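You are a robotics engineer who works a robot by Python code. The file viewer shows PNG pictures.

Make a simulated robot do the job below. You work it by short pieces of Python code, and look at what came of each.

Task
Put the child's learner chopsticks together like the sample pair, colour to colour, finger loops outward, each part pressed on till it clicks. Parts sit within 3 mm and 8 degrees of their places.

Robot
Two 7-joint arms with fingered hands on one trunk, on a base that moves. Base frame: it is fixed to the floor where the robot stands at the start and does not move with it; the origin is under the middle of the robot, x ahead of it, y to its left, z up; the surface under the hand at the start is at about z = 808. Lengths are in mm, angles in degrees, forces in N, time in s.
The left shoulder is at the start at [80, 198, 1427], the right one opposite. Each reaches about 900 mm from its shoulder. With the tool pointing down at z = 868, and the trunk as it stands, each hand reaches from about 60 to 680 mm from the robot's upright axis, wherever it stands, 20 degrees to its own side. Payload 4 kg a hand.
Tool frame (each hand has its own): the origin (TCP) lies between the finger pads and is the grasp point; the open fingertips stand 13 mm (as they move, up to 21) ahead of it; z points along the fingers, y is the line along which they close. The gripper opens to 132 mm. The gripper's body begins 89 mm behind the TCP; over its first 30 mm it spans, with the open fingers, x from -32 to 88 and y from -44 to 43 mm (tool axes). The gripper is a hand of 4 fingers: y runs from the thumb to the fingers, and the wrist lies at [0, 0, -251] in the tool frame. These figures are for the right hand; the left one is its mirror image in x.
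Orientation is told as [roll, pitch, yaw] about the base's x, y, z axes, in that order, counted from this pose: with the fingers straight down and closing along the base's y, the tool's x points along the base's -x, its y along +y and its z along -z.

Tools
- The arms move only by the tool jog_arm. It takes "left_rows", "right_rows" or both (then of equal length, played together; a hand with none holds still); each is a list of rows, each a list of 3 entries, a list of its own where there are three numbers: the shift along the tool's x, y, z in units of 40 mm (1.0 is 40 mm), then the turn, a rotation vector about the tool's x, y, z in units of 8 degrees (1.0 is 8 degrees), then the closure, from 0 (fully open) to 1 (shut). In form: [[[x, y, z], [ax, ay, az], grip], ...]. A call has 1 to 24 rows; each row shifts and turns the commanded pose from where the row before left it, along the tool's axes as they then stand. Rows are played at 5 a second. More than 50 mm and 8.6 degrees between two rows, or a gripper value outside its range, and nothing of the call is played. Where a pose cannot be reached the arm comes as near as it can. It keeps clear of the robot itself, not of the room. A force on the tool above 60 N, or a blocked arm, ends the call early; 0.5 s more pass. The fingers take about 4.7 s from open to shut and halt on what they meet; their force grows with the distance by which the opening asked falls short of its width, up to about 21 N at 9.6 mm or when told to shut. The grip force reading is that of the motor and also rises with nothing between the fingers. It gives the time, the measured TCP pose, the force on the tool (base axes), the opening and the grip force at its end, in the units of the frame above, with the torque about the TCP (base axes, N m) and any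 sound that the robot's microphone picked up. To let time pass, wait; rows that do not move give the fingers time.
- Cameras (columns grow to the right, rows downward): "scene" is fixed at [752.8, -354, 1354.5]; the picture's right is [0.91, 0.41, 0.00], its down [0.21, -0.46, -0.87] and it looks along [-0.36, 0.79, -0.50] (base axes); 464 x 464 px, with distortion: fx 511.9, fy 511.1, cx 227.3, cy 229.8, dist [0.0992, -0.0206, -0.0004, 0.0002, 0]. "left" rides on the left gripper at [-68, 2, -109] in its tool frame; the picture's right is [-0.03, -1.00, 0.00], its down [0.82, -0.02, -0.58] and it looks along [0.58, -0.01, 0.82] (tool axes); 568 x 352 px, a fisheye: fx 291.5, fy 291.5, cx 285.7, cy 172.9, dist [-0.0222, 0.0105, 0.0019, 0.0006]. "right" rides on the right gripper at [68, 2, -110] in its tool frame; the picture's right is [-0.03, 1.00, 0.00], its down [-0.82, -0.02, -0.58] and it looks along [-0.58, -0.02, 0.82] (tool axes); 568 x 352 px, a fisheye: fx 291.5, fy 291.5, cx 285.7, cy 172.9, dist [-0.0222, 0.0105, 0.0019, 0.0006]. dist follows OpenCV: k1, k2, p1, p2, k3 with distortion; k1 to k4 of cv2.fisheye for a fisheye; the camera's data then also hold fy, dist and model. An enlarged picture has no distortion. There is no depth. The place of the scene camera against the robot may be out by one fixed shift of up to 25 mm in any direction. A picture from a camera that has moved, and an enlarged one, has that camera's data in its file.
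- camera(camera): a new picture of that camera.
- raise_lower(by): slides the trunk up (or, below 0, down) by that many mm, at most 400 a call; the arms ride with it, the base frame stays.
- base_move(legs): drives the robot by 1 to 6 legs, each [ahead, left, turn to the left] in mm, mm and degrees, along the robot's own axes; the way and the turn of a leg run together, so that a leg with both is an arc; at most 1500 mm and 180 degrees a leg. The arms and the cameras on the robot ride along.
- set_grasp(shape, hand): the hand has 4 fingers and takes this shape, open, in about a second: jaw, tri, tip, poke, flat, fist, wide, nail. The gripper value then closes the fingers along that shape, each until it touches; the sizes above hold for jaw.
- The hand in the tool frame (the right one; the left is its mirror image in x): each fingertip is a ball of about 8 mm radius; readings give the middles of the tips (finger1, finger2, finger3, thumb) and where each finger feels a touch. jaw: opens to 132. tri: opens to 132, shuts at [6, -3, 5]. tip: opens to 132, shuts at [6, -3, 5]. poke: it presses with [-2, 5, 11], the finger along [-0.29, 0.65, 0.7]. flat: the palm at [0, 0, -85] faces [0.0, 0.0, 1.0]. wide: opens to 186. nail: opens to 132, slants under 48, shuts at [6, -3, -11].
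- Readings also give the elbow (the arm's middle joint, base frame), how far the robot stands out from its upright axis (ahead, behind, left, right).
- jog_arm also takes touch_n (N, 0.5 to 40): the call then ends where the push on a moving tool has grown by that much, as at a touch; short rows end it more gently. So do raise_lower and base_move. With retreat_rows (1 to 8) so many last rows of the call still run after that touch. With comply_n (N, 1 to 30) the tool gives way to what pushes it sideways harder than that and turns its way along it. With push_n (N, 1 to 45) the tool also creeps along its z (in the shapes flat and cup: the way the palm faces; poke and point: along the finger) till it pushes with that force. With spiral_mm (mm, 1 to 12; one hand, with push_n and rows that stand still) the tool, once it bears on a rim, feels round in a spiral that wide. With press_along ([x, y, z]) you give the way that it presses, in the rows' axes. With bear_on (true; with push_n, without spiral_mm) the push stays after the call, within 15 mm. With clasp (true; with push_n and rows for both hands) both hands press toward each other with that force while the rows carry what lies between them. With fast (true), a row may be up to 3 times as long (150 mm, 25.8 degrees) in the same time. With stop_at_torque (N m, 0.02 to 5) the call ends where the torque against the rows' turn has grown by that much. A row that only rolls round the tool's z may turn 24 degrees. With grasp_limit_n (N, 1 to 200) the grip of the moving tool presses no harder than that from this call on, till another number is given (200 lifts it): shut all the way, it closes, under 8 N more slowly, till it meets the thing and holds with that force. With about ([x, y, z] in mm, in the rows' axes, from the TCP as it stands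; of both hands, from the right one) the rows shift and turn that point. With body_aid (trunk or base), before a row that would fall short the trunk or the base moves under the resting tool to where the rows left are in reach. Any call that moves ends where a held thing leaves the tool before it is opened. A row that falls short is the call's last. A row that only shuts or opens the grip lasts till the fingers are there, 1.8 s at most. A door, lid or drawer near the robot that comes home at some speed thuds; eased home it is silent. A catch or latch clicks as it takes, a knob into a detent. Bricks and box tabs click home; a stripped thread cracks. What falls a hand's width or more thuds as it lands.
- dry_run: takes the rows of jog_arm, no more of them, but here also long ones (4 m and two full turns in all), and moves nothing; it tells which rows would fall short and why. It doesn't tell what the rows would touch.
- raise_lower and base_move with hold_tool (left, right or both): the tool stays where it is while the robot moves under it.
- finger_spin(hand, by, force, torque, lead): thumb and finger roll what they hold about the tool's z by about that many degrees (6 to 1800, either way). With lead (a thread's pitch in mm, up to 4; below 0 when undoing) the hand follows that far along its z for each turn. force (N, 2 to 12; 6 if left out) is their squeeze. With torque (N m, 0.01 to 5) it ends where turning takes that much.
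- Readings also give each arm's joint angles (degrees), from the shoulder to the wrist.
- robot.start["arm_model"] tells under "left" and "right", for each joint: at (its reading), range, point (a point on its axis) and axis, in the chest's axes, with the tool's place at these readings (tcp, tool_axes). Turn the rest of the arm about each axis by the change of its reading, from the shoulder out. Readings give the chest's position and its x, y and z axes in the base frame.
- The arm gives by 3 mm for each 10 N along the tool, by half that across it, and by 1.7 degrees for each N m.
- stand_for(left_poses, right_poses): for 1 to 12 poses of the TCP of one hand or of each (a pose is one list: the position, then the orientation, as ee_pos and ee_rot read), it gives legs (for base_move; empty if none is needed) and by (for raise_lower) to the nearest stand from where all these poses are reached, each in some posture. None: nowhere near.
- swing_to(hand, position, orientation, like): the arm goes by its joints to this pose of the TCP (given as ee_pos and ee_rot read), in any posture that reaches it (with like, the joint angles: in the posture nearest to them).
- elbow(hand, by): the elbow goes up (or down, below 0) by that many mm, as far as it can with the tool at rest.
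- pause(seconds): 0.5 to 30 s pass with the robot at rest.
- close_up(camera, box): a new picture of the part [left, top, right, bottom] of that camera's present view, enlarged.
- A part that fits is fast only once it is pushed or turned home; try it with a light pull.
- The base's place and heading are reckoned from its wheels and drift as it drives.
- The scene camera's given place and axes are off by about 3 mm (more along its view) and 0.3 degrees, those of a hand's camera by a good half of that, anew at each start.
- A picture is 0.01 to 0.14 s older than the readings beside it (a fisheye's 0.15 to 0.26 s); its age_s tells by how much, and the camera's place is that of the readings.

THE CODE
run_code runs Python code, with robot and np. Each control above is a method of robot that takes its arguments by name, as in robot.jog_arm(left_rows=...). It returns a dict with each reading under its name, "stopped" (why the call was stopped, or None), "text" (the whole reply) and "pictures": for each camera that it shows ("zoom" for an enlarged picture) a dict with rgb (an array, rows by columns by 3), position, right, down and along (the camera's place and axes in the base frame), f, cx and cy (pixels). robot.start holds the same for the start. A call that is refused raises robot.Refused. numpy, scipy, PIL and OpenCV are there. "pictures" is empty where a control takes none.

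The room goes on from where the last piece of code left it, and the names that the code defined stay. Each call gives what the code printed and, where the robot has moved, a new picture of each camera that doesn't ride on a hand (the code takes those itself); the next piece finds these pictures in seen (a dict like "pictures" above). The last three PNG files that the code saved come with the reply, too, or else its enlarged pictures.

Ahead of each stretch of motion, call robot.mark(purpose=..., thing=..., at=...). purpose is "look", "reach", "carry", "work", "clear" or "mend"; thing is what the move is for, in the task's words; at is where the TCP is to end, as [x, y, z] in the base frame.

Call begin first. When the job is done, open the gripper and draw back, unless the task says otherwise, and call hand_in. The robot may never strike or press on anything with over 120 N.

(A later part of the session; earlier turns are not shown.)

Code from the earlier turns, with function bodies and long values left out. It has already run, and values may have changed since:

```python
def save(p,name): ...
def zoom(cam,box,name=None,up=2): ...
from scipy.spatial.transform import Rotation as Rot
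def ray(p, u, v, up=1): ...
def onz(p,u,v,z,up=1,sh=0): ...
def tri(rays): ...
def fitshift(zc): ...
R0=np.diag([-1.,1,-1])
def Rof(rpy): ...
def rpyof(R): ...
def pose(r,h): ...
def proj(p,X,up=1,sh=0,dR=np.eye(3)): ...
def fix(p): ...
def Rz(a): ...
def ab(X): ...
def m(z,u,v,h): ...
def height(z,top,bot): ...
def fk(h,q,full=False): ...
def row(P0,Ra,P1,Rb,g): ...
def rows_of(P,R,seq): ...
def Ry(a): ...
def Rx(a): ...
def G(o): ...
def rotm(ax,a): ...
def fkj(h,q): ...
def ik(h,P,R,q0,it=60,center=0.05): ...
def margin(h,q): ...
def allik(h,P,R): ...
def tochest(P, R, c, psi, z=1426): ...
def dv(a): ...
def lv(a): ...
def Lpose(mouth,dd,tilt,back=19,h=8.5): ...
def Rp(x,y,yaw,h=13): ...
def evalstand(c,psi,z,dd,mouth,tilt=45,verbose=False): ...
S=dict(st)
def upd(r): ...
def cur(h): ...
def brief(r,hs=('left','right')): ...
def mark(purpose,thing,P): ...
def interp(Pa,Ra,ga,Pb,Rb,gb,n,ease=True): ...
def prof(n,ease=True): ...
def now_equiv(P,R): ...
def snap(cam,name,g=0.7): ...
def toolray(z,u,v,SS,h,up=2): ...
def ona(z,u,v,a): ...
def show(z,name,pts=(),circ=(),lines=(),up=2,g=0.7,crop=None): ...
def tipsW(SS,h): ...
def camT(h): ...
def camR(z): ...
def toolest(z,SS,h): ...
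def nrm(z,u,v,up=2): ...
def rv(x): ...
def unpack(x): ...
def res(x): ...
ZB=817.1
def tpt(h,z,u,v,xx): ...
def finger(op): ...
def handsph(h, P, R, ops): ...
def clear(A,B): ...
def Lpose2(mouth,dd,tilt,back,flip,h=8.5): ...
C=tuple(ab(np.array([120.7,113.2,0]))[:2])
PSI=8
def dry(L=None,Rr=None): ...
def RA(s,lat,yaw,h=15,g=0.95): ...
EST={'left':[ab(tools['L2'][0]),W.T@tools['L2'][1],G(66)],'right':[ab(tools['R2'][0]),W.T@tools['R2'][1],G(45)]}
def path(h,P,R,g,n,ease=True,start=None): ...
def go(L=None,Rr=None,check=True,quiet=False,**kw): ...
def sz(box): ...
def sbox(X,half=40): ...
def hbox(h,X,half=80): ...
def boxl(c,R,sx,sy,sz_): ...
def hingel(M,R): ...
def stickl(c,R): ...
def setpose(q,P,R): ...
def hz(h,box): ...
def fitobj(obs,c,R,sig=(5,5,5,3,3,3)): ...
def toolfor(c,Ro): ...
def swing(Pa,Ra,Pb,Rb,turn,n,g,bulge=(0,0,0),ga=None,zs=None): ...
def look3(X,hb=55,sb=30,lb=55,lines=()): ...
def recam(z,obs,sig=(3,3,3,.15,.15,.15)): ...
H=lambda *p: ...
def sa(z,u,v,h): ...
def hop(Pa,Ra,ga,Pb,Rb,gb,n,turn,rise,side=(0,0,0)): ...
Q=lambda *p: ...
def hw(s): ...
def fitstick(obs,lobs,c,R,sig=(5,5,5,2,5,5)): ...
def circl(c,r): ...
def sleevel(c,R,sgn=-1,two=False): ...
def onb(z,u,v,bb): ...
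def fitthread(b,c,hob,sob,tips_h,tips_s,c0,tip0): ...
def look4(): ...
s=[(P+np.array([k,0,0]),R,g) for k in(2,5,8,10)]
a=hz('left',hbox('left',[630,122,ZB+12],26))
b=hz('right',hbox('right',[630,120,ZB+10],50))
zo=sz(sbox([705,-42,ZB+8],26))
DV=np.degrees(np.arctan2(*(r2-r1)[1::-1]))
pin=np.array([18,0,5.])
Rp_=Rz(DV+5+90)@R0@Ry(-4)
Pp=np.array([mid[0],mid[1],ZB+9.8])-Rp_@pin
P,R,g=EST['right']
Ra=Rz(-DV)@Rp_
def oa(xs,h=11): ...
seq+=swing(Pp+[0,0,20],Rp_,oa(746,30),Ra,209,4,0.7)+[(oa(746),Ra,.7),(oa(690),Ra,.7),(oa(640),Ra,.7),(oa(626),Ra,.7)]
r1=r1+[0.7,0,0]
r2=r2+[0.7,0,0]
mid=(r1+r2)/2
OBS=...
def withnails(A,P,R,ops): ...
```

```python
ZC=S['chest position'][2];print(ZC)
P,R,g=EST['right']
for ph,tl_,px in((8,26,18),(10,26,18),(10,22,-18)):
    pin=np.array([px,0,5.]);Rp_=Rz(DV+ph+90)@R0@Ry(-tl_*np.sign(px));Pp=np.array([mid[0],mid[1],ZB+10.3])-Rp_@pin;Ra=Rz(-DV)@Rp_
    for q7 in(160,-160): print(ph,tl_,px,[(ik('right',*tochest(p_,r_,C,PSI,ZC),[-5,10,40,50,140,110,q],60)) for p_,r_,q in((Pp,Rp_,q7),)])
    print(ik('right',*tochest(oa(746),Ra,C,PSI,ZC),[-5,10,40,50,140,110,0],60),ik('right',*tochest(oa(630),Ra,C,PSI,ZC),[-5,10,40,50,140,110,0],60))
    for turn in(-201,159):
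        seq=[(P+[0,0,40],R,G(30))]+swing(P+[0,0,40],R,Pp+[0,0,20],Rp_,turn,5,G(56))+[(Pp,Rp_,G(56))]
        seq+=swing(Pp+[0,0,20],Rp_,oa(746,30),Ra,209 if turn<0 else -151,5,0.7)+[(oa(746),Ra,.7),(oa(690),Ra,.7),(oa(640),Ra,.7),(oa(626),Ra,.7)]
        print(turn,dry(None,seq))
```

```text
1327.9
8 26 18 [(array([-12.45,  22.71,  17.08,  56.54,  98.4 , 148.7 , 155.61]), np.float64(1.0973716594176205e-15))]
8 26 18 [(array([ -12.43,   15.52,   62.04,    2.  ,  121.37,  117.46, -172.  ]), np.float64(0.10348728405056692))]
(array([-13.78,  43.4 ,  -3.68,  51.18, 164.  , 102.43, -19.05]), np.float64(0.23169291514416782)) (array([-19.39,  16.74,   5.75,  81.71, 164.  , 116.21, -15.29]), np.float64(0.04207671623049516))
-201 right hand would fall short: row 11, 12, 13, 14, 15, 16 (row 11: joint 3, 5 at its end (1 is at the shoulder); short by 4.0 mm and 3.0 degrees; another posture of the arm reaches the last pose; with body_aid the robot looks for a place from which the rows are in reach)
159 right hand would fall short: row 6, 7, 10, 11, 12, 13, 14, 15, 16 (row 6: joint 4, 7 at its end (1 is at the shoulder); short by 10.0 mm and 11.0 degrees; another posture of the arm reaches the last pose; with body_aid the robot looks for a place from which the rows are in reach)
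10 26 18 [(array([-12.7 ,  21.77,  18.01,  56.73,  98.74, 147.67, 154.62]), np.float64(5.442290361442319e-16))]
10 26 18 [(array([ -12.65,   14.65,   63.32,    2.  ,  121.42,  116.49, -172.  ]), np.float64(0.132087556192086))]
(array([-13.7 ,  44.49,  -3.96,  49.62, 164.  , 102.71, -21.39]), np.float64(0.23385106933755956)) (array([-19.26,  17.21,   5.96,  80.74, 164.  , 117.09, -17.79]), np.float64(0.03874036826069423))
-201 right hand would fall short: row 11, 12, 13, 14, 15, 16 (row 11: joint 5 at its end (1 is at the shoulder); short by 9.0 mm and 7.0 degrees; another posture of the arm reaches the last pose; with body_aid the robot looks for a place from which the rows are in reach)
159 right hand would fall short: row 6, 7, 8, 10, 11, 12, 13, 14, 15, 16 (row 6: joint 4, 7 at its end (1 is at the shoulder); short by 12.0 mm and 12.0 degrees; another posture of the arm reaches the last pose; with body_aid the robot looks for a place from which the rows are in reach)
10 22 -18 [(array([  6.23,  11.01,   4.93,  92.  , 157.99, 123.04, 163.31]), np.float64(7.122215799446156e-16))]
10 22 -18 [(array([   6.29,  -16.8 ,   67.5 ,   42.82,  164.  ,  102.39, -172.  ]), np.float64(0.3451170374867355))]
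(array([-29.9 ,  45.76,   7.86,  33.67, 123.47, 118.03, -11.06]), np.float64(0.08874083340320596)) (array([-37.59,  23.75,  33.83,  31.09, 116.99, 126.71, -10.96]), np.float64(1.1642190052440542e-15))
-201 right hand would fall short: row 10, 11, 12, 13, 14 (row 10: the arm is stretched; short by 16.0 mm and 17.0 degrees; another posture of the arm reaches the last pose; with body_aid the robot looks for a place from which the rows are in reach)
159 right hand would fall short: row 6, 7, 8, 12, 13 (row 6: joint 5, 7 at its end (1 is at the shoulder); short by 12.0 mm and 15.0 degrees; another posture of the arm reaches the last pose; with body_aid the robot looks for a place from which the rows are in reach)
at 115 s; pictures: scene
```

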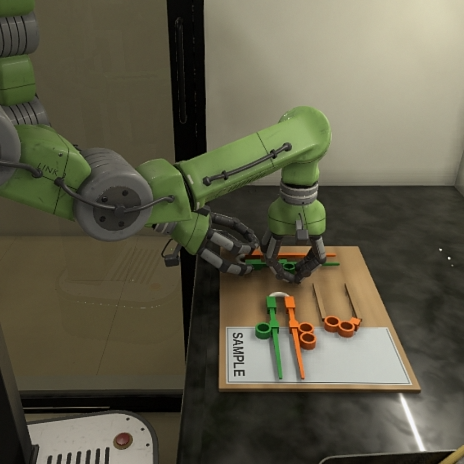

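```python
ph,tl_,px=8,24,-18
pin=np.array([px,0,5.]);Rp_=Rz(DV+ph+90)@R0@Ry(-tl_*np.sign(px));Pp=np.array([mid[0],mid[1],ZB+10.5])-Rp_@pin
print('pick clear',min(clear(withnails(handsph('right',Pp,Rp_,(o_,o_)),Pp,Rp_,(o_,o_)),OBS) for o_ in(53,46,41)))
PL,RL,gL=EST['left'];Mnow=np.array([592,137,0.])
for Mn,dd in(((575,137),-8),((572,135),-12),((570,128),-10)):
    Mn=np.array([*Mn,0.]);Ra=Rz(dd-DV)@Rp_
    oa=lambda xs,h=12: Mn+Rz(dd)@np.array([xs+18.5,32.2,ZB+h])-Ra@pin
    Ln=(Rz(dd)@(PL-Mnow)+Mn,Rz(dd)@RL,1.)
    print(Mn,dd,[ (q.round(),round(e,4)) for q,e in(ik('right',*tochest(oa(156,25),Ra,C,PSI,ZC),[-5,10,40,50,140,110,0],60),ik('right',*tochest(oa(36),Ra,C,PSI,ZC),[-5,10,40,50,140,110,0],60),ik('left',*tochest(*Ln[:2],C,PSI,ZC),S['left_joint angles'],60))])
    seq=[(P+[0,0,40],R,G(30))]+swing(P+[0,0,40],R,Pp+[0,0,20],Rp_,-201,5,G(56))+[(Pp,Rp_,G(56))]
    seq+=swing(Pp+[0,0,20],Rp_,oa(156,25),Ra,200,5,0.7)+[(oa(154),Ra,.7),(oa(100),Ra,.7),(oa(50),Ra,.7),(oa(34),Ra,.7)]
    print(dry([(PL,RL,1.)]*4+[Ln]*(len(seq)-4),seq))
```

```text
pick clear 2.112794874752492
[575. 137.   0.] -8 [(array([-29.,  88., -26.,   3., 135.,  92.,  17.]), np.float64(0.0551)), (array([-38.,  23.,  36.,  27., 115., 132.,  -4.]), np.float64(0.0)), (array([-43., -32.,   1., 114., 120.,  37., 139.]), np.float64(0.0))]
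right hand would fall short: row 10, 11, 12, 13, 14 (row 10: the arm is stretched; short by 10.0 mm and 12.0 degrees; another posture of the arm reaches the last pose; with body_aid the robot looks for a place from which the rows are in reach)
[572. 135.   0.] -12 [(array([-27.,  89., -26.,   2., 137.,  89.,  21.]), np.float64(0.0304)), (array([-37.,  23.,  38.,  26., 115., 133.,  -2.]), np.float64(0.0)), (array([-38., -34.,   2., 114., 131.,  29., 130.]), np.float64(0.0))]
right hand would fall short: row 10, 11, 12, 13 (row 10: the arm is stretched; short by 6.0 mm and 7.0 degrees; another posture of the arm reaches the last pose; with body_aid the robot looks for a place from which the rows are in reach)
[570. 128.   0.] -10 [(array([-28.,  69., -13.,  17., 127., 108.,   6.]), np.float64(0.021)), (array([-37.,  20.,  41.,  26., 115., 133.,  -3.]), np.float64(0.0)), (array([-44., -32.,   1., 114., 121.,  36., 139.]), np.float64(0.0))]
right hand would fall short: row 10, 11, 12, 13 (row 10: the arm is stretched; short by 5.0 mm and 6.0 degrees; another posture of the arm reaches the last pose; with body_aid the robot looks for a place from which the rows are in reach)
at 115 s; pictures: scene
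```

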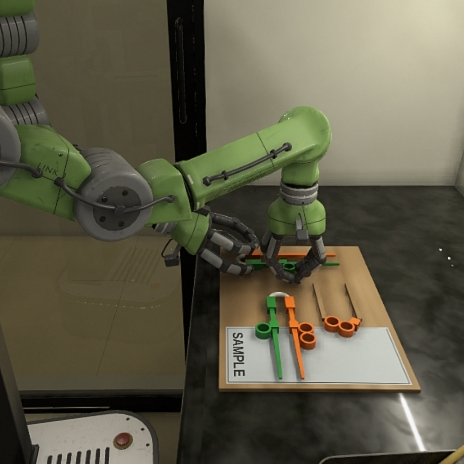

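```python
ph,tl_,px=8,27,18
pin=np.array([px,0,5.]);Rp_=Rz(DV+ph+90)@R0@Ry(-tl_);Pp=np.array([mid[0],mid[1],ZB+10.8])-Rp_@pin
P,R,g=EST['right']
P0=P+[-5.5,0,0]
mark('clear','green finger loop',P0)
go(Rr=[(P+[-3,0,0],R,g),(P0,R,g),(P0,R,G(29))],quiet=True);print(S['stopped'],S['right_opening'],S['right_fingertips'])
EST['right'][0]=EST['right'][0]+np.array([-1,1.8,0.7]);P0=EST['right'][0]
P1=P0+np.array([1.5,-22,14])
s=[(P0+[0.3,-3,2],R,G(29)),(P0+[0.7,-10,7],R,G(29)),(P1,R,G(29))]
Pe=Pp+[0,0,20];n=21
ya=rpyof(R)[2];dy=(rpyof(Rp_)[2]-ya)%360-360;rest=Rot.from_matrix((Rz(dy)@R).T@Rp_).as_rotvec()
for i in range(1,n+1):
    t=i/n;u=np.sin(t*np.pi/2);v=3*t*t-2*t**3
    s.append((P1+(Pe-P1)*u+np.array([15,0,35])*np.sin(np.pi*t),Rz(dy*v)@R@Rot.from_rotvec(rest*v).as_matrix(),G(29+25*min(1,2*t))))
A=handsph('left',*cur('left'),(0,38))
print(dy,[int(clear(A,handsph('right',p,R_,((1-g_)*132,)*2))) for p,R_,g_ in s])
print([int((lambda B:(B[:,2]-B[:,3]).min()-ZB)(handsph('right',p,R_,(40,40)))) for p,R_,g_ in s])
mark('reach','orange finger loops',Pp)
go(Rr=s,fast=True)
b=hz('right',[130,0,430,280]);c_=sz(sbox(mid+[-15,-10,10],45));a=hz('left',hbox('left',[630,115,ZB+12],45))
show(b,'a.png',lines=circl(r1,11.7)+circl(r2,11.7),circ=[(t,8) for t in b['tips']])
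show(c_,'b.png',lines=circl(r1,11.7)+circl(r2,11.7),circ=[(t,8) for t in b['tips']]);show(a,'c.png')
```

```text
None 29.7 [[17.3, 21.9, 4.5], [-18.1, 22.9, 5.5], [-17.7, -23.2, 4.7], [18.8, -21.7, 5.1]]
-200.9151837899924 [5, 11, 22, 33, 43, 53, 64, 75, 87, 94, 98, 105, 115, 120, 112, 109, 114, 120, 130, 134, 131, 130, 128, 126]
[3, 8, 15, 21, 27, 33, 38, 43, 47, 50, 53, 55, 56, 56, 56, 54, 52, 49, 46, 42, 37, 33, 28, 22]
t 121.7 stopped None
left P [574.72 136.51 842.4 ] rpy [   0.7    64.3  -179.29] F [0.04 0.09 3.7 ] T [-0.09 -0.06  0.  ] open 33.6 gf 21.2 
  tips [[-18.4, 26.1, 5.3], [18.9, 5.9, -1.9], [17.8, -6.1, -1.9], [-18.6, -27.2, 5.0]] q [-49.3, -35.3, 17.9, 101.4, 107.7, 51.2, 147.6]
right P [696.62 -59.03 859.3 ] rpy [   0.1   -27.2  -111.69] F [-0.11  0.49 -0.8 ] T [-0.   -0.01  0.01] open 54.3 gf 0.0 
  tips [[18.0, 35.3, 4.4], [-18.2, 35.2, 4.9], [-17.9, -35.3, 4.3], [19.3, -36.0, 5.3]] q [-12.6, 20.6, 22.5, 55.8, 90.8, 156.2, 148.3]
  left_touch : [[-19.8, 21.8, 6.1], None, None, [-18.0, -22.4, 4.3]]
  right joints allow a turn about the tool's z of : [30.0, -350.0]
 meas-est left [0.56 0.51 1.7 ] [-0.17 -0.1   0.04]
 meas-est right [-0.57 -0.95 -1.23] [-0.22 -0.01 -0.34]
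at 122 s; pictures: scene, a.png, b.png, c.png
```

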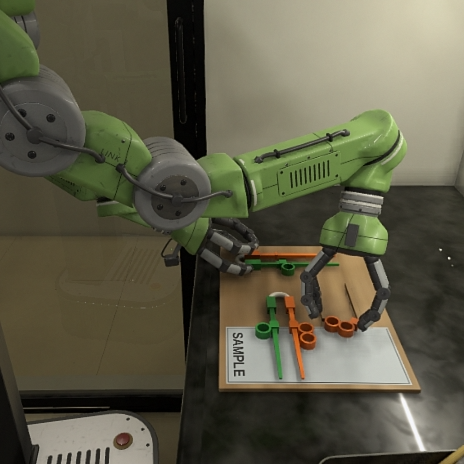

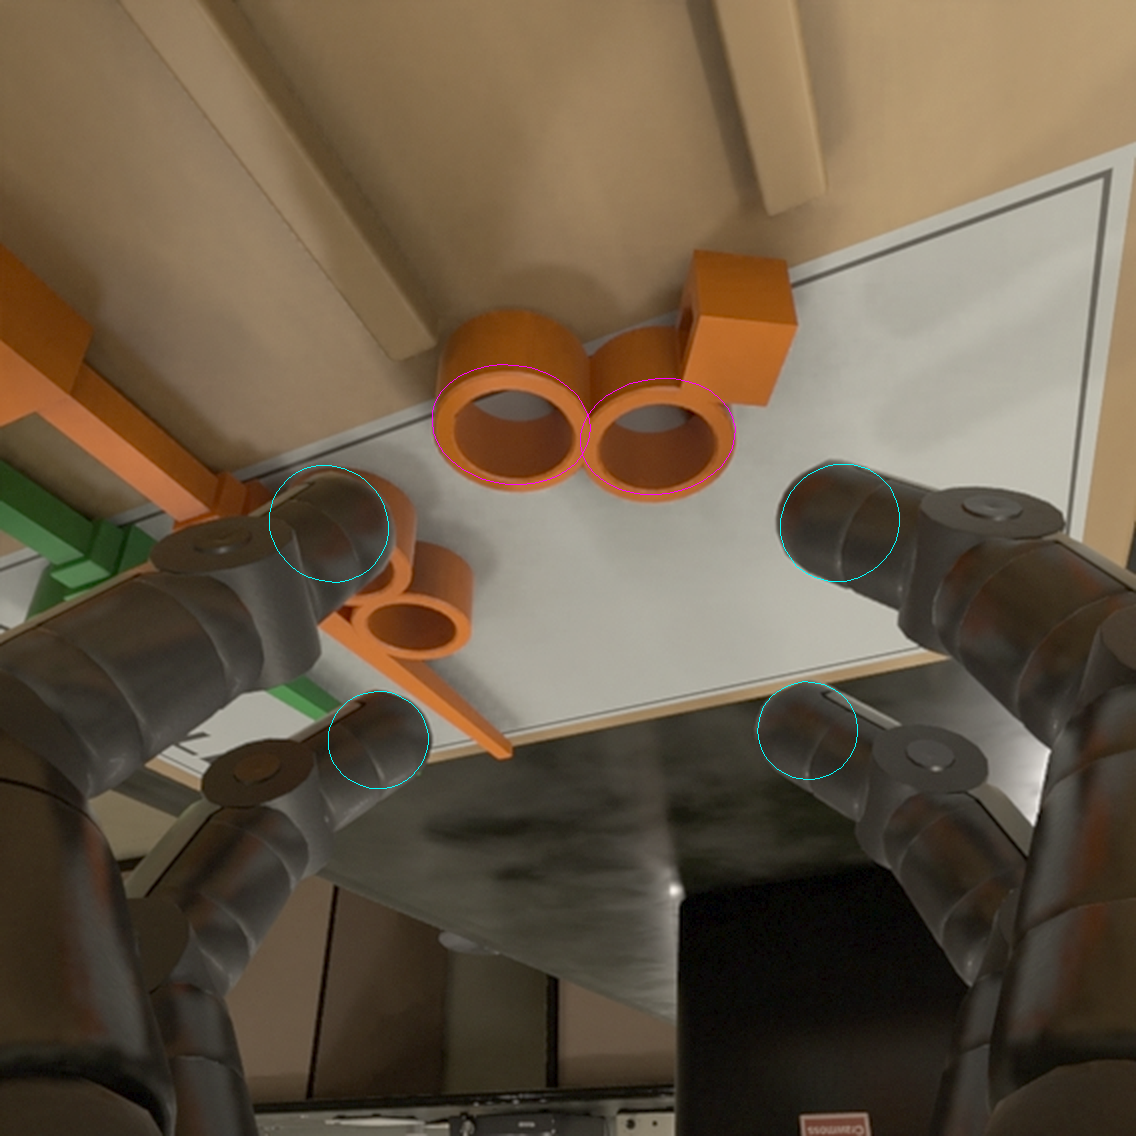

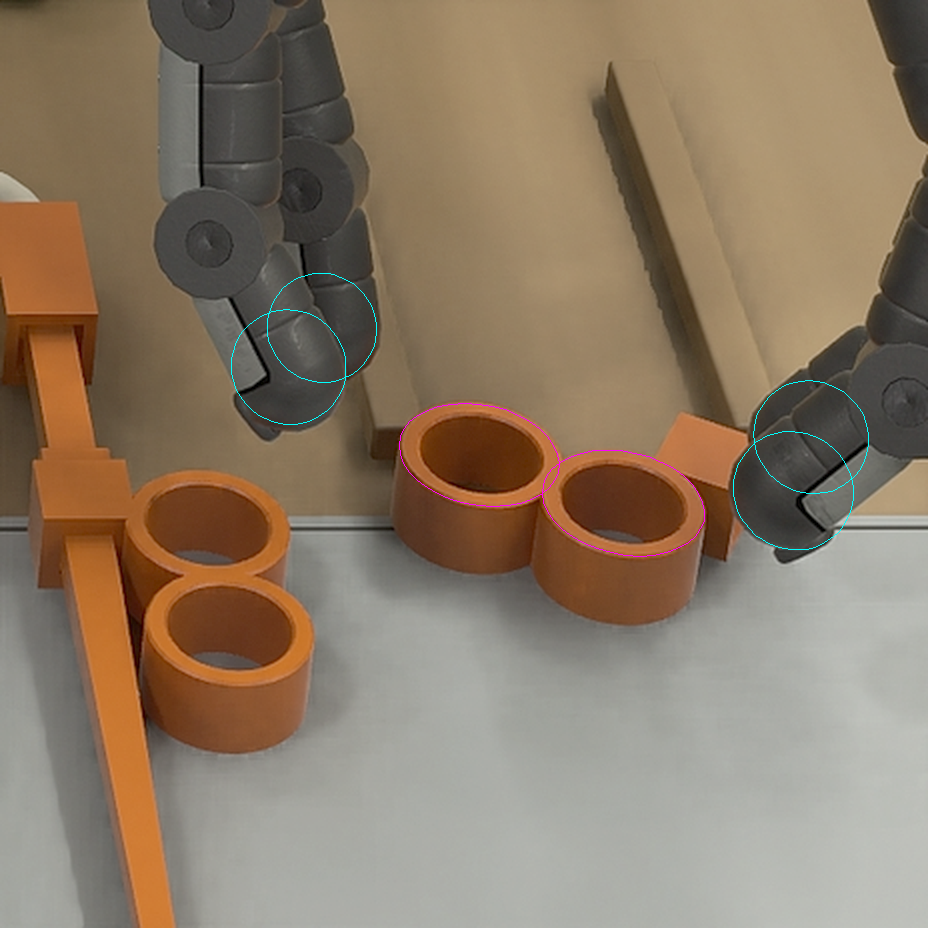

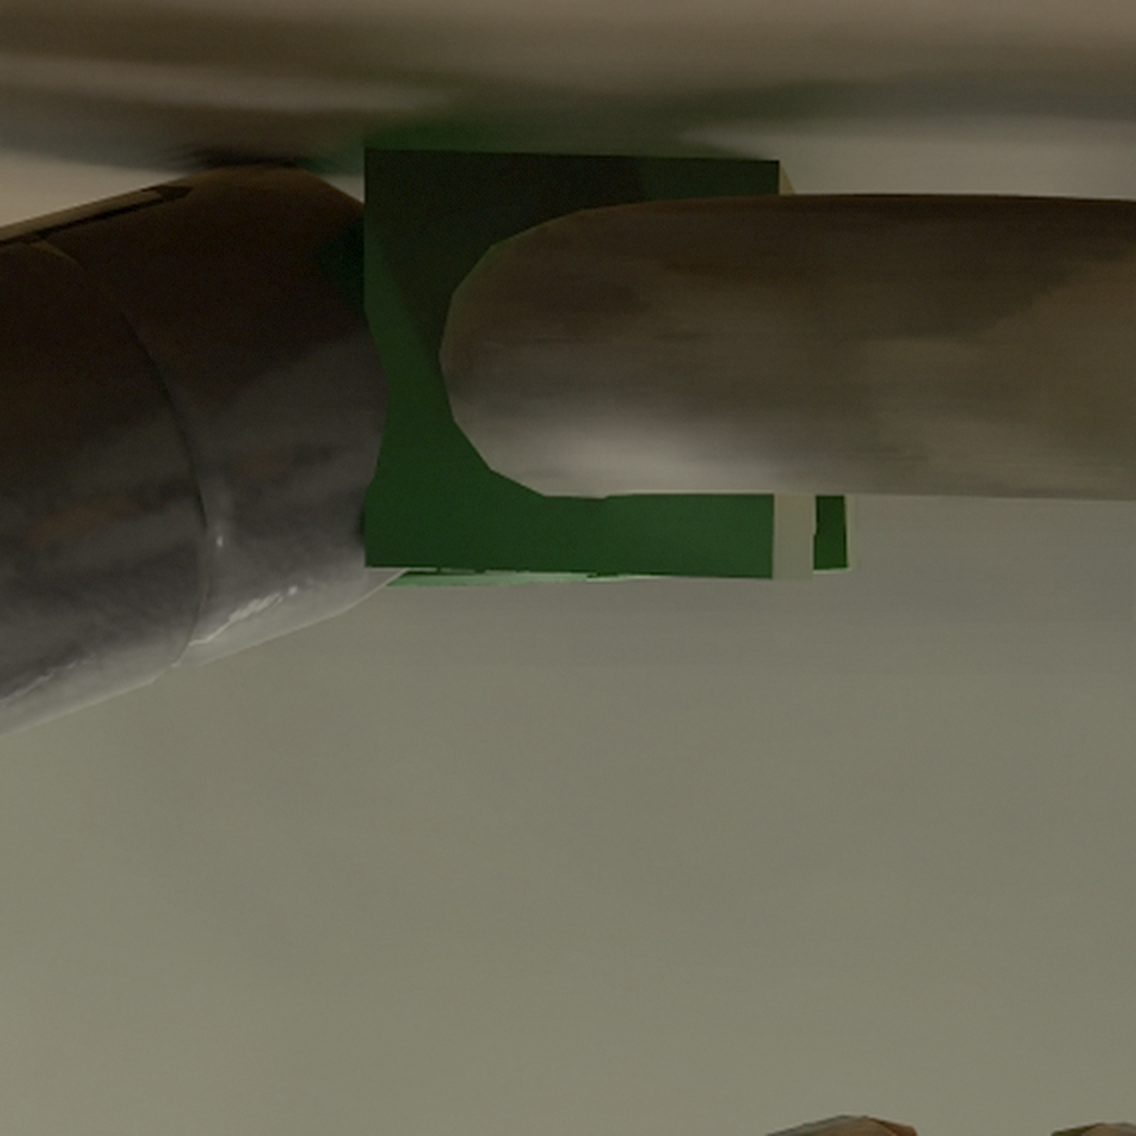

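```python
P1=Pp+[0,0.3,0.7]
mark('reach','orange finger loops',P1)
go(Rr=path('right',P1,None,None,5)+[(P1,Rp_,G(37))],grasp_limit_n=10)
b=hz('right',[160,20,410,230]);c_=sz(sbox(mid+[-15,-10,10],45))
show(b,'a.png',lines=circl(r1,11.7)+circl(r2,11.7),circ=[(t,8) for t in b['tips']])
show(c_,'b.png')
```

```text
t 124.3 stopped None
left P [574.76 136.6  842.4 ] rpy [   0.7    64.3  -179.29] F [1.18 0.67 2.8 ] T [-0.1   0.    0.01] open 33.6 gf 20.9 
  tips [[-18.4, 26.1, 5.3], [18.9, 5.9, -1.9], [17.8, -6.1, -1.9], [-18.6, -27.2, 5.0]] q [-49.3, -35.3, 17.9, 101.4, 107.7, 51.2, 147.6]
right P [698.18 -57.54 840.5 ] rpy [   0.2   -27.   -111.49] F [-0.2   0.53 -0.6 ] T [ 0.03 -0.01  0.  ] open 36.3 gf 2.7 
  tips [[18.2, 28.1, 4.9], [-18.9, 15.4, 1.9], [-18.3, -13.7, 1.3], [19.3, -27.5, 5.9]] q [-12.7, 23.4, 16.1, 57.2, 96.3, 150.3, 154.3]
  left_touch : [[-19.0, 21.8, 5.6], None, None, [-17.4, -21.9, 4.6]]
  right_touch : [[19.6, 22.6, 5.3], None, None, [18.1, -22.4, 5.1]]
  right joints allow a turn about the tool's z of : [20.0, -350.0]
 meas-est left [0.6 0.6 1.7] [-0.17 -0.1   0.04]
 meas-est right [ 0.99  0.24 -0.73] [-0.07 -0.17 -0.09]
at 124 s; pictures: scene, a.png, b.png
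```

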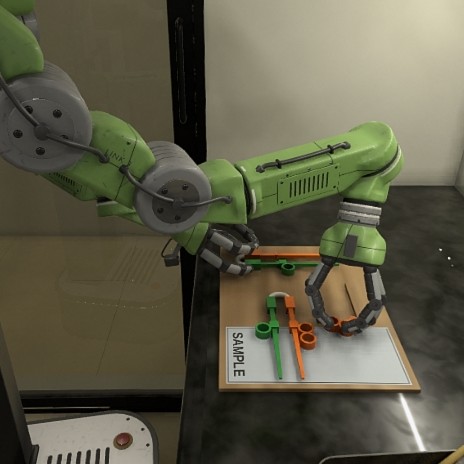

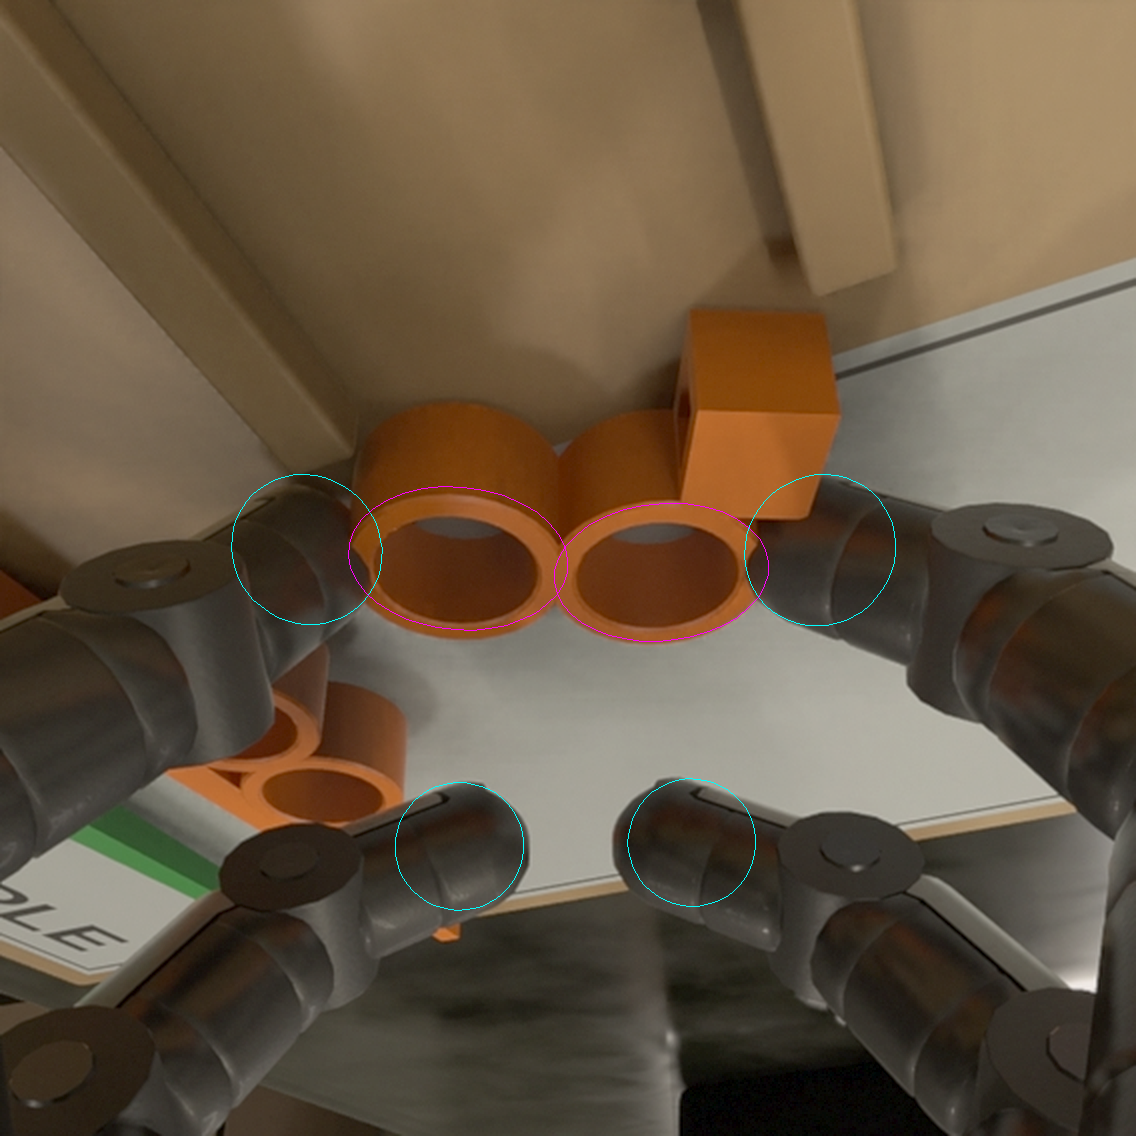

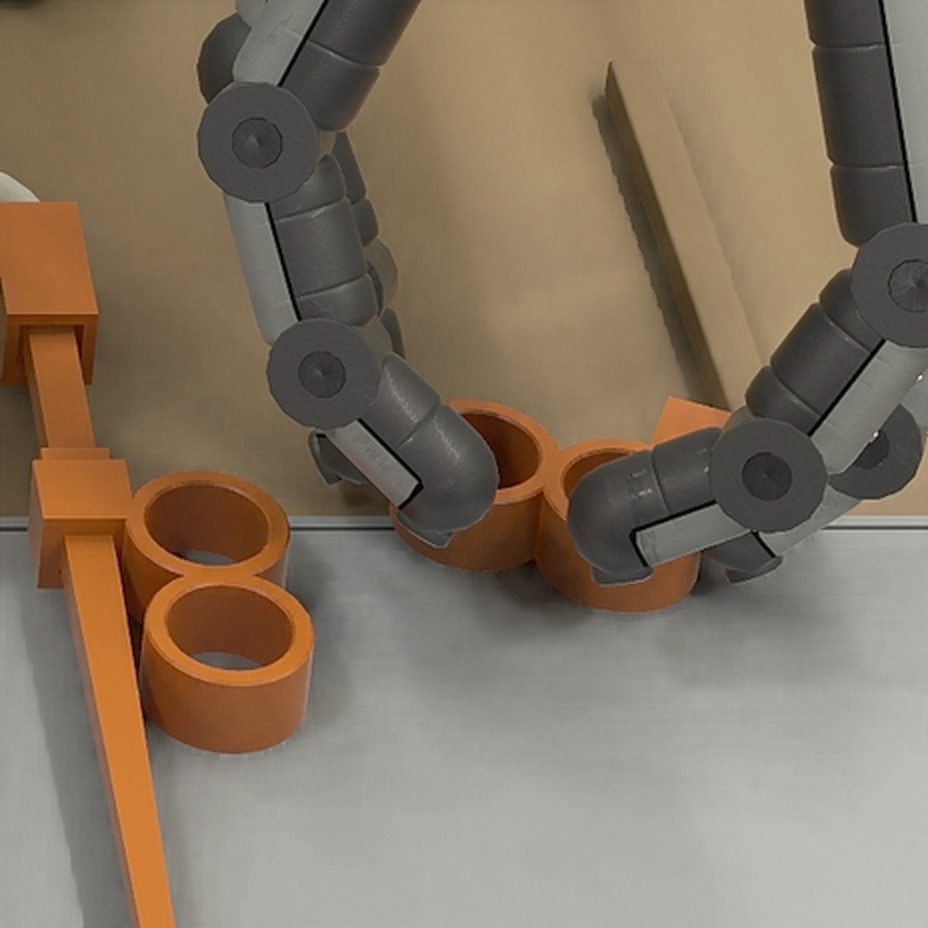

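```python
q1,q2=sa(b,657,570,13),sa(b,456,567,13);DV2=np.degrees(np.arctan2(*(q2-q1)[1::-1]));print(q1,q2,DV2)
P,R,g=EST['right'];N0=P+R@pin
Re=Rz(DV+ph+90-DV2+0.5)@R0@Ry(-8);Ne=np.array([734.5+8+6.5+18.5,153.5+17.3+1,ZB+15])
n=24;dy=(rpyof(Re)[2]-rpyof(R)[2])%360;rest=Rot.from_matrix((Rz(dy)@R).T@Re).as_rotvec();s=[]
for (p,_,_),t in zip(hop(N0,R,g,Ne,R,g,n,0,32),prof(n)):
    v=3*t*t-2*t**3;Rk=Rz(dy*v)@R@Rot.from_rotvec(rest*v).as_matrix();s.append((p-Rk@pin,Rk,g))
print(dy,np.array([p+R_@pin-[0,0,ZB] for p,R_,_ in s]).round().tolist())
mark('carry','orange finger loops',s[-1][0])
go(Rr=s,fast=True)
T=np.array([734,153,ZB+7])
def look5():
    b=hz('right',[170,20,450,220]);c=sz(sbox(T+[10,0,0],36));a=hz('left',hbox('left',T+[10,10,3],32))
    show(b,'a.png',crop=(0,0,1136,800));show(c,'b.png',crop=(0,100,928,700));show(a,'c.png',crop=(0,200,1136,900));return a,b,c
a,b,c_=look5()
```

```text
[711.83 -49.16 830.1 ] [692.1  -40.07 830.1 ] 155.26159892883695
205.23840107116305 [[702.0, -45.0, 13.0], [703.0, -43.0, 17.0], [704.0, -40.0, 21.0], [706.0, -33.0, 24.0], [708.0, -26.0, 28.0], [711.0, -16.0, 30.0], [714.0, -5.0, 33.0], [718.0, 7.0, 35.0], [722.0, 21.0, 36.0], [726.0, 34.0, 38.0], [730.0, 49.0, 38.0], [735.0, 63.0, 39.0], [739.0, 78.0, 38.0], [744.0, 92.0, 38.0], [748.0, 106.0, 37.0], [752.0, 119.0, 36.0], [755.0, 132.0, 34.0], [759.0, 143.0, 32.0], [762.0, 152.0, 29.0], [764.0, 160.0, 27.0], [766.0, 166.0, 23.0], [767.0, 170.0, 20.0], [767.0, 172.0, 16.0], [768.0, 172.0, 15.0]]
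t 129.6 stopped None
left P [574.71 136.73 842.8 ] rpy [   0.1    64.5  -179.79] F [ 0.31 -1.24  3.8 ] T [ 0.09 -0.01 -0.01] open 33.6 gf 21.6 
  tips [[-18.4, 26.1, 5.3], [18.9, 5.9, -1.9], [17.8, -6.1, -1.9], [-18.3, -26.9, 5.1]] q [-49.5, -35.0, 17.5, 100.9, 107.0, 51.1, 148.2]
right P [766.98 189.46 839.6 ] rpy [ 0.2  -8.   93.61] F [-0.53 -0.2  -0.3 ] T [-0.01 -0.   -0.03] open 36.6 gf 1.3 
  tips [[17.9, 29.0, 6.7], [-18.4, 23.4, 5.5], [-18.2, -22.9, 5.2], [18.7, -28.1, 6.3]] q [-21.4, 46.9, 7.1, 31.8, 156.8, 99.2, -5.4]
  left_touch : [[-18.2, 22.1, 5.3], None, None, [-19.5, -22.2, 5.4]]
  right_touch : [[19.6, 22.6, 5.4], None, None, [17.3, -22.7, 6.2]]
  right joints allow a turn about the tool's z of : [170.0, -170.0]
 meas-est left [0.56 0.74 2.1 ] [ 0.09 -0.3   0.08]
 meas-est right [0.65 0.57 0.04] [-0.01  0.2  -0.3 ]
at 130 s; pictures: scene, a.png, b.png, c.png
```

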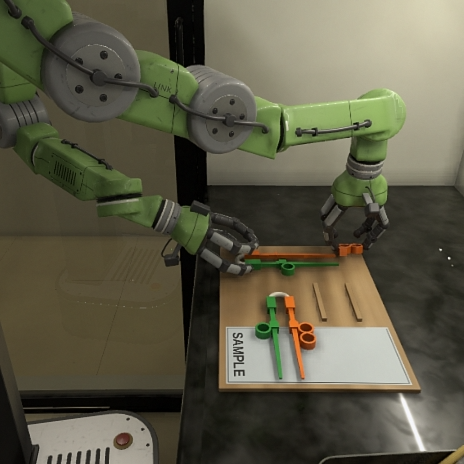

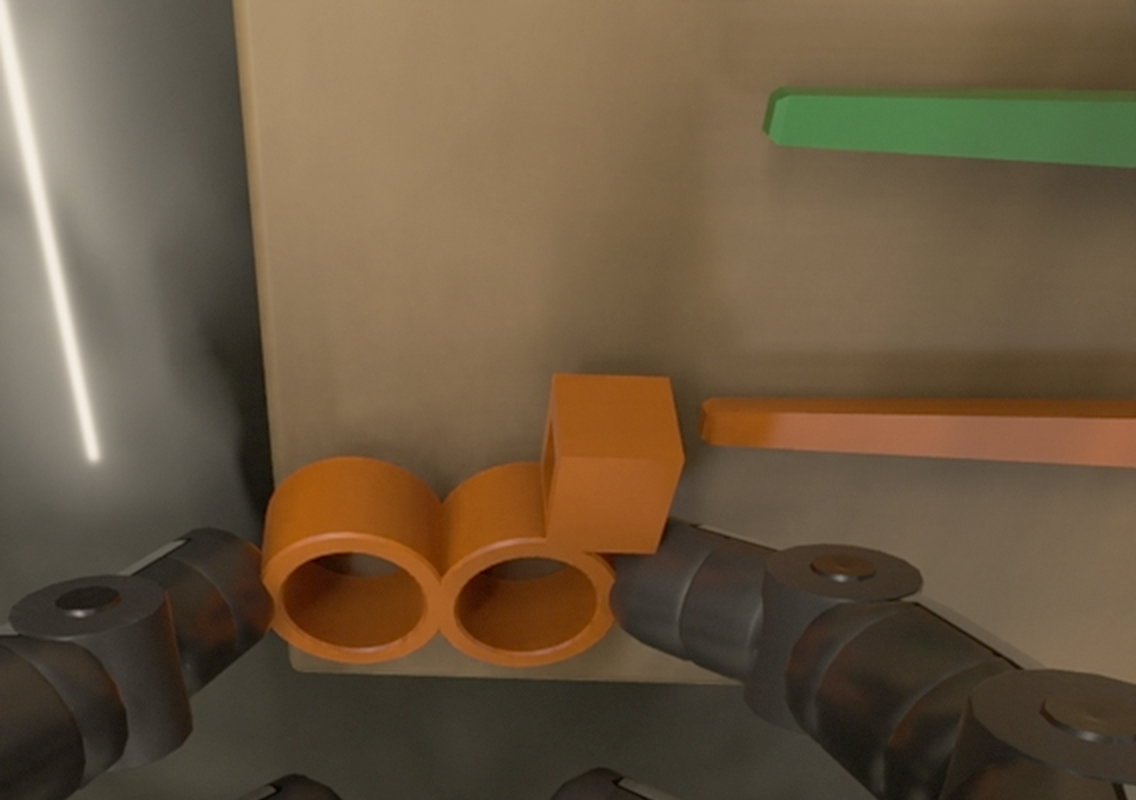

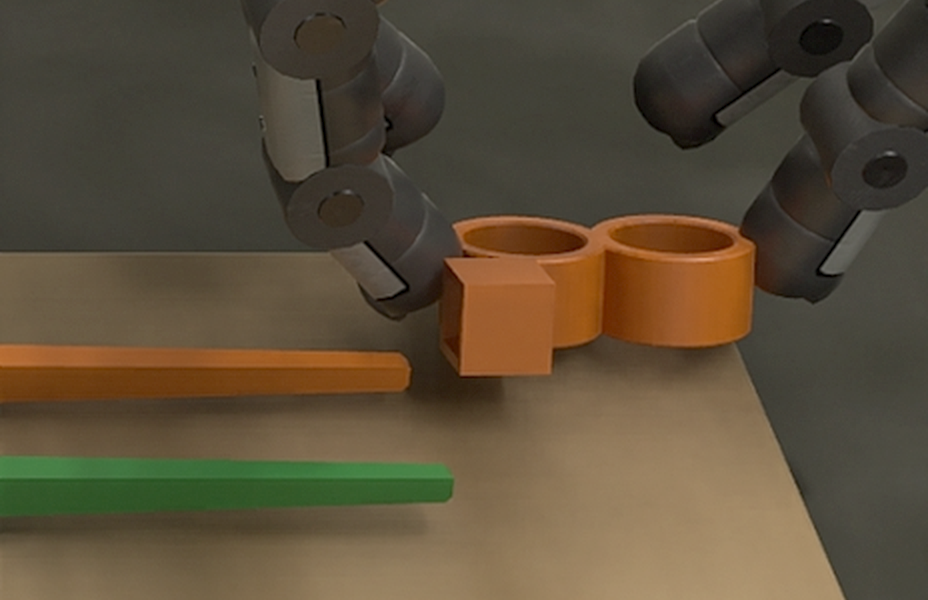

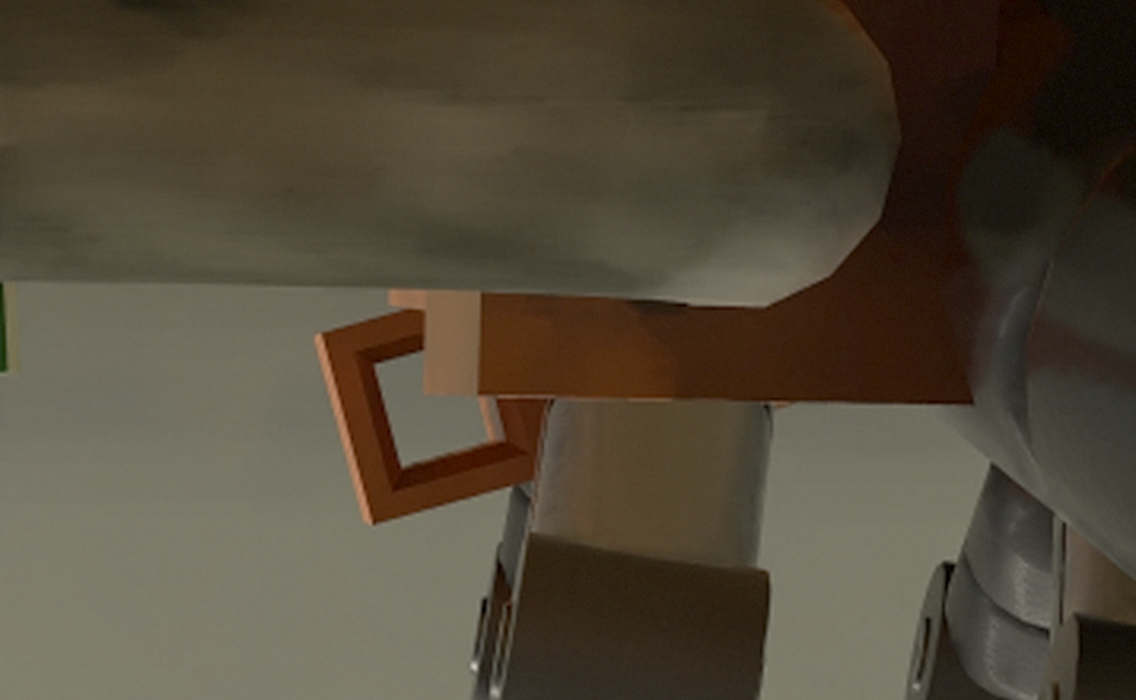

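```python
print(EST['right'][0], rpyof(EST['right'][1]), EST['right'][2])
print(EST['left'][0])
a,b,c=look5()
```

```text
[766.33 188.89 839.56] [ 0.   -8.   93.93] 0.7196969696969697
[574.16 135.99 840.7 ]
at 130 s; pictures: a.png, b.png, c.png
```

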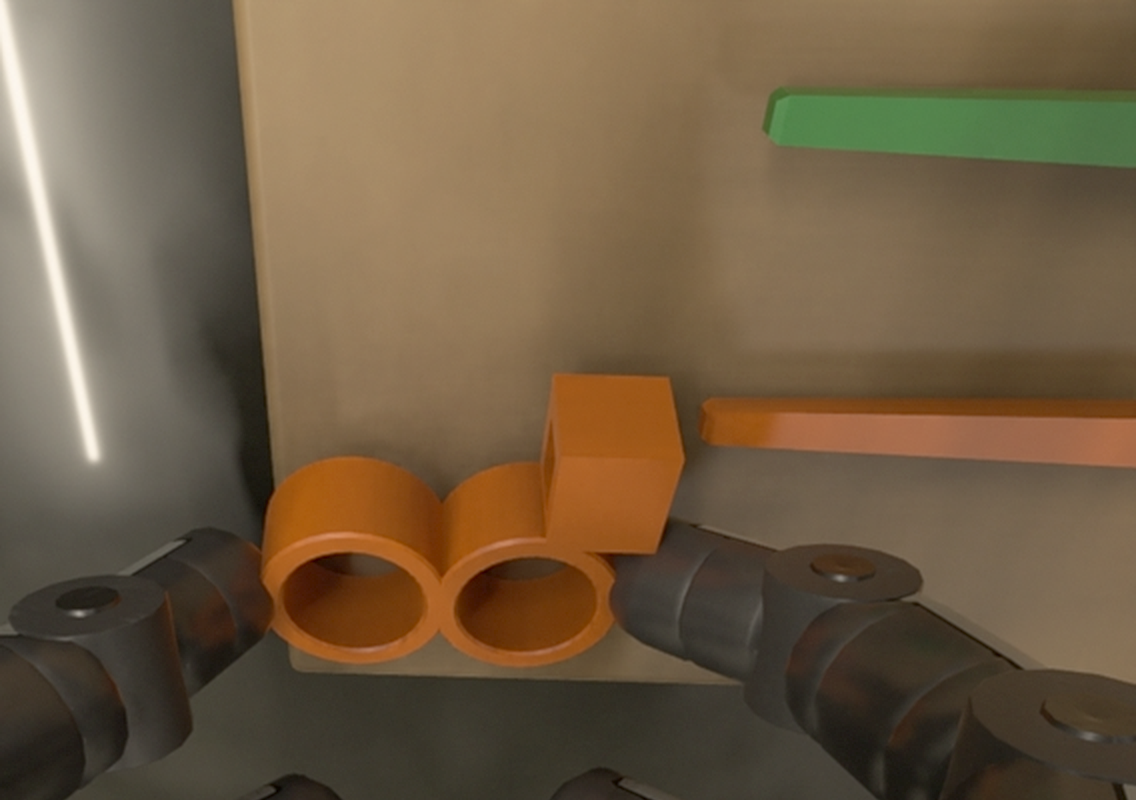

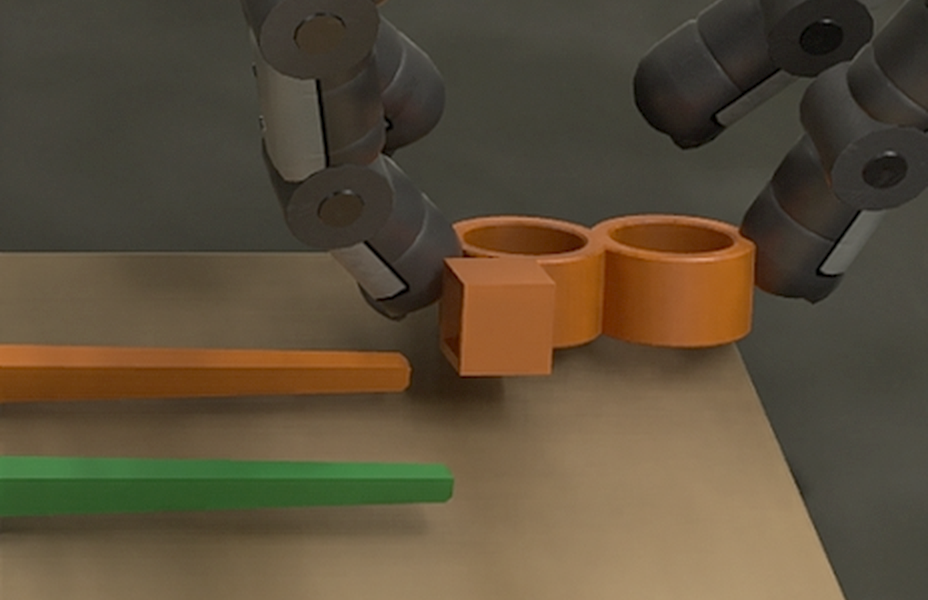

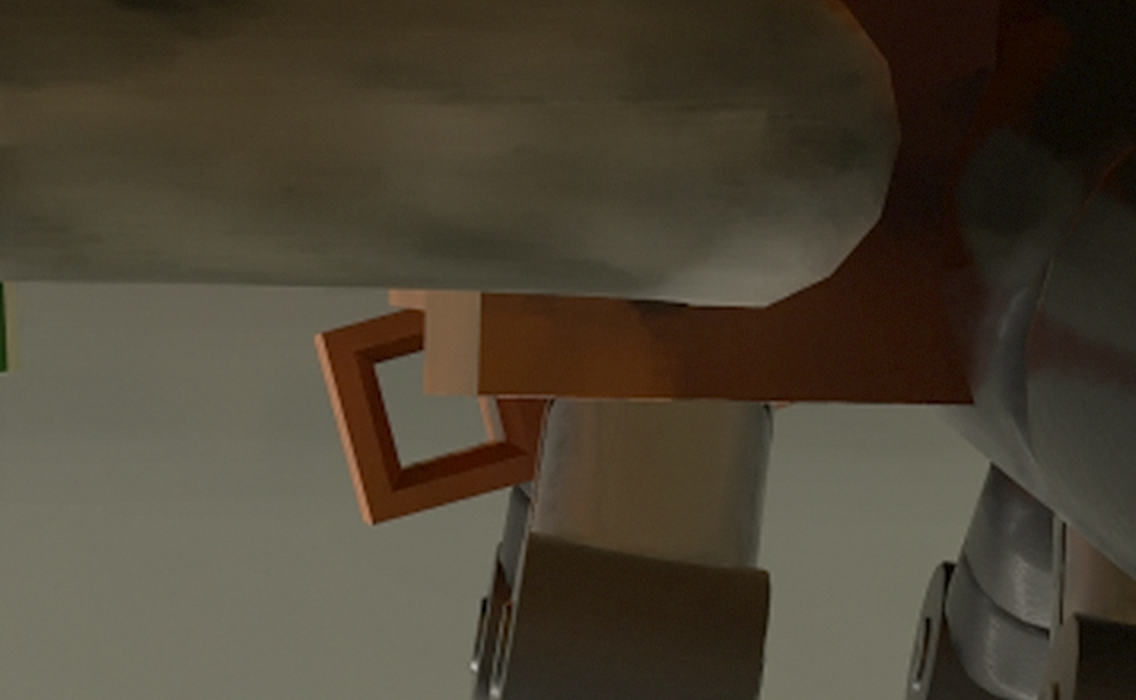

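```python
P=EST['right'][0]+[0,0,-4.8]
mark('carry','orange finger loops',P)
r=go(Rr=path('right',P,None,None,4),touch_n=6)
a,b,c=look5()
```

```text
t 130.9 stopped None
left P [574.71 136.73 842.8 ] rpy [   0.1    64.5  -179.89] F [ 0.05 -1.34  3.5 ] T [ 0.1  -0.   -0.01] open 33.6 gf 20.6 
  tips [[-18.4, 26.1, 5.3], [18.9, 5.9, -1.9], [17.8, -6.1, -1.9], [-18.3, -26.9, 5.1]] q [-49.4, -35.0, 17.5, 100.8, 107.0, 51.0, 148.2]
right P [766.29 189.88 833.3 ] rpy [ 0.2  -8.   93.61] F [ 0.34 -0.7   2.9 ] T [-0.08 -0.01 -0.01] open 38.7 gf 2.9 
  tips [[17.9, 28.9, 5.3], [-18.2, 22.9, 3.4], [-17.6, -23.2, 3.6], [18.9, -28.2, 4.6]] q [-21.5, 48.0, 5.8, 30.8, 157.5, 97.6, -4.7]
  left_touch : [[-18.2, 22.5, 5.1], None, None, [-19.5, -22.7, 5.8]]
  right_touch : [[19.3, 22.8, 4.4], None, None, [18.4, -21.4, 5.2]]
  right joints allow a turn about the tool's z of : [170.0, -170.0]
 meas-est left [0.56 0.74 2.1 ] [ 0.09 -0.3  -0.02]
 meas-est right [-0.04  1.   -1.46] [-0.01  0.2  -0.3 ]
at 131 s; pictures: scene, a.png, b.png, c.png
```

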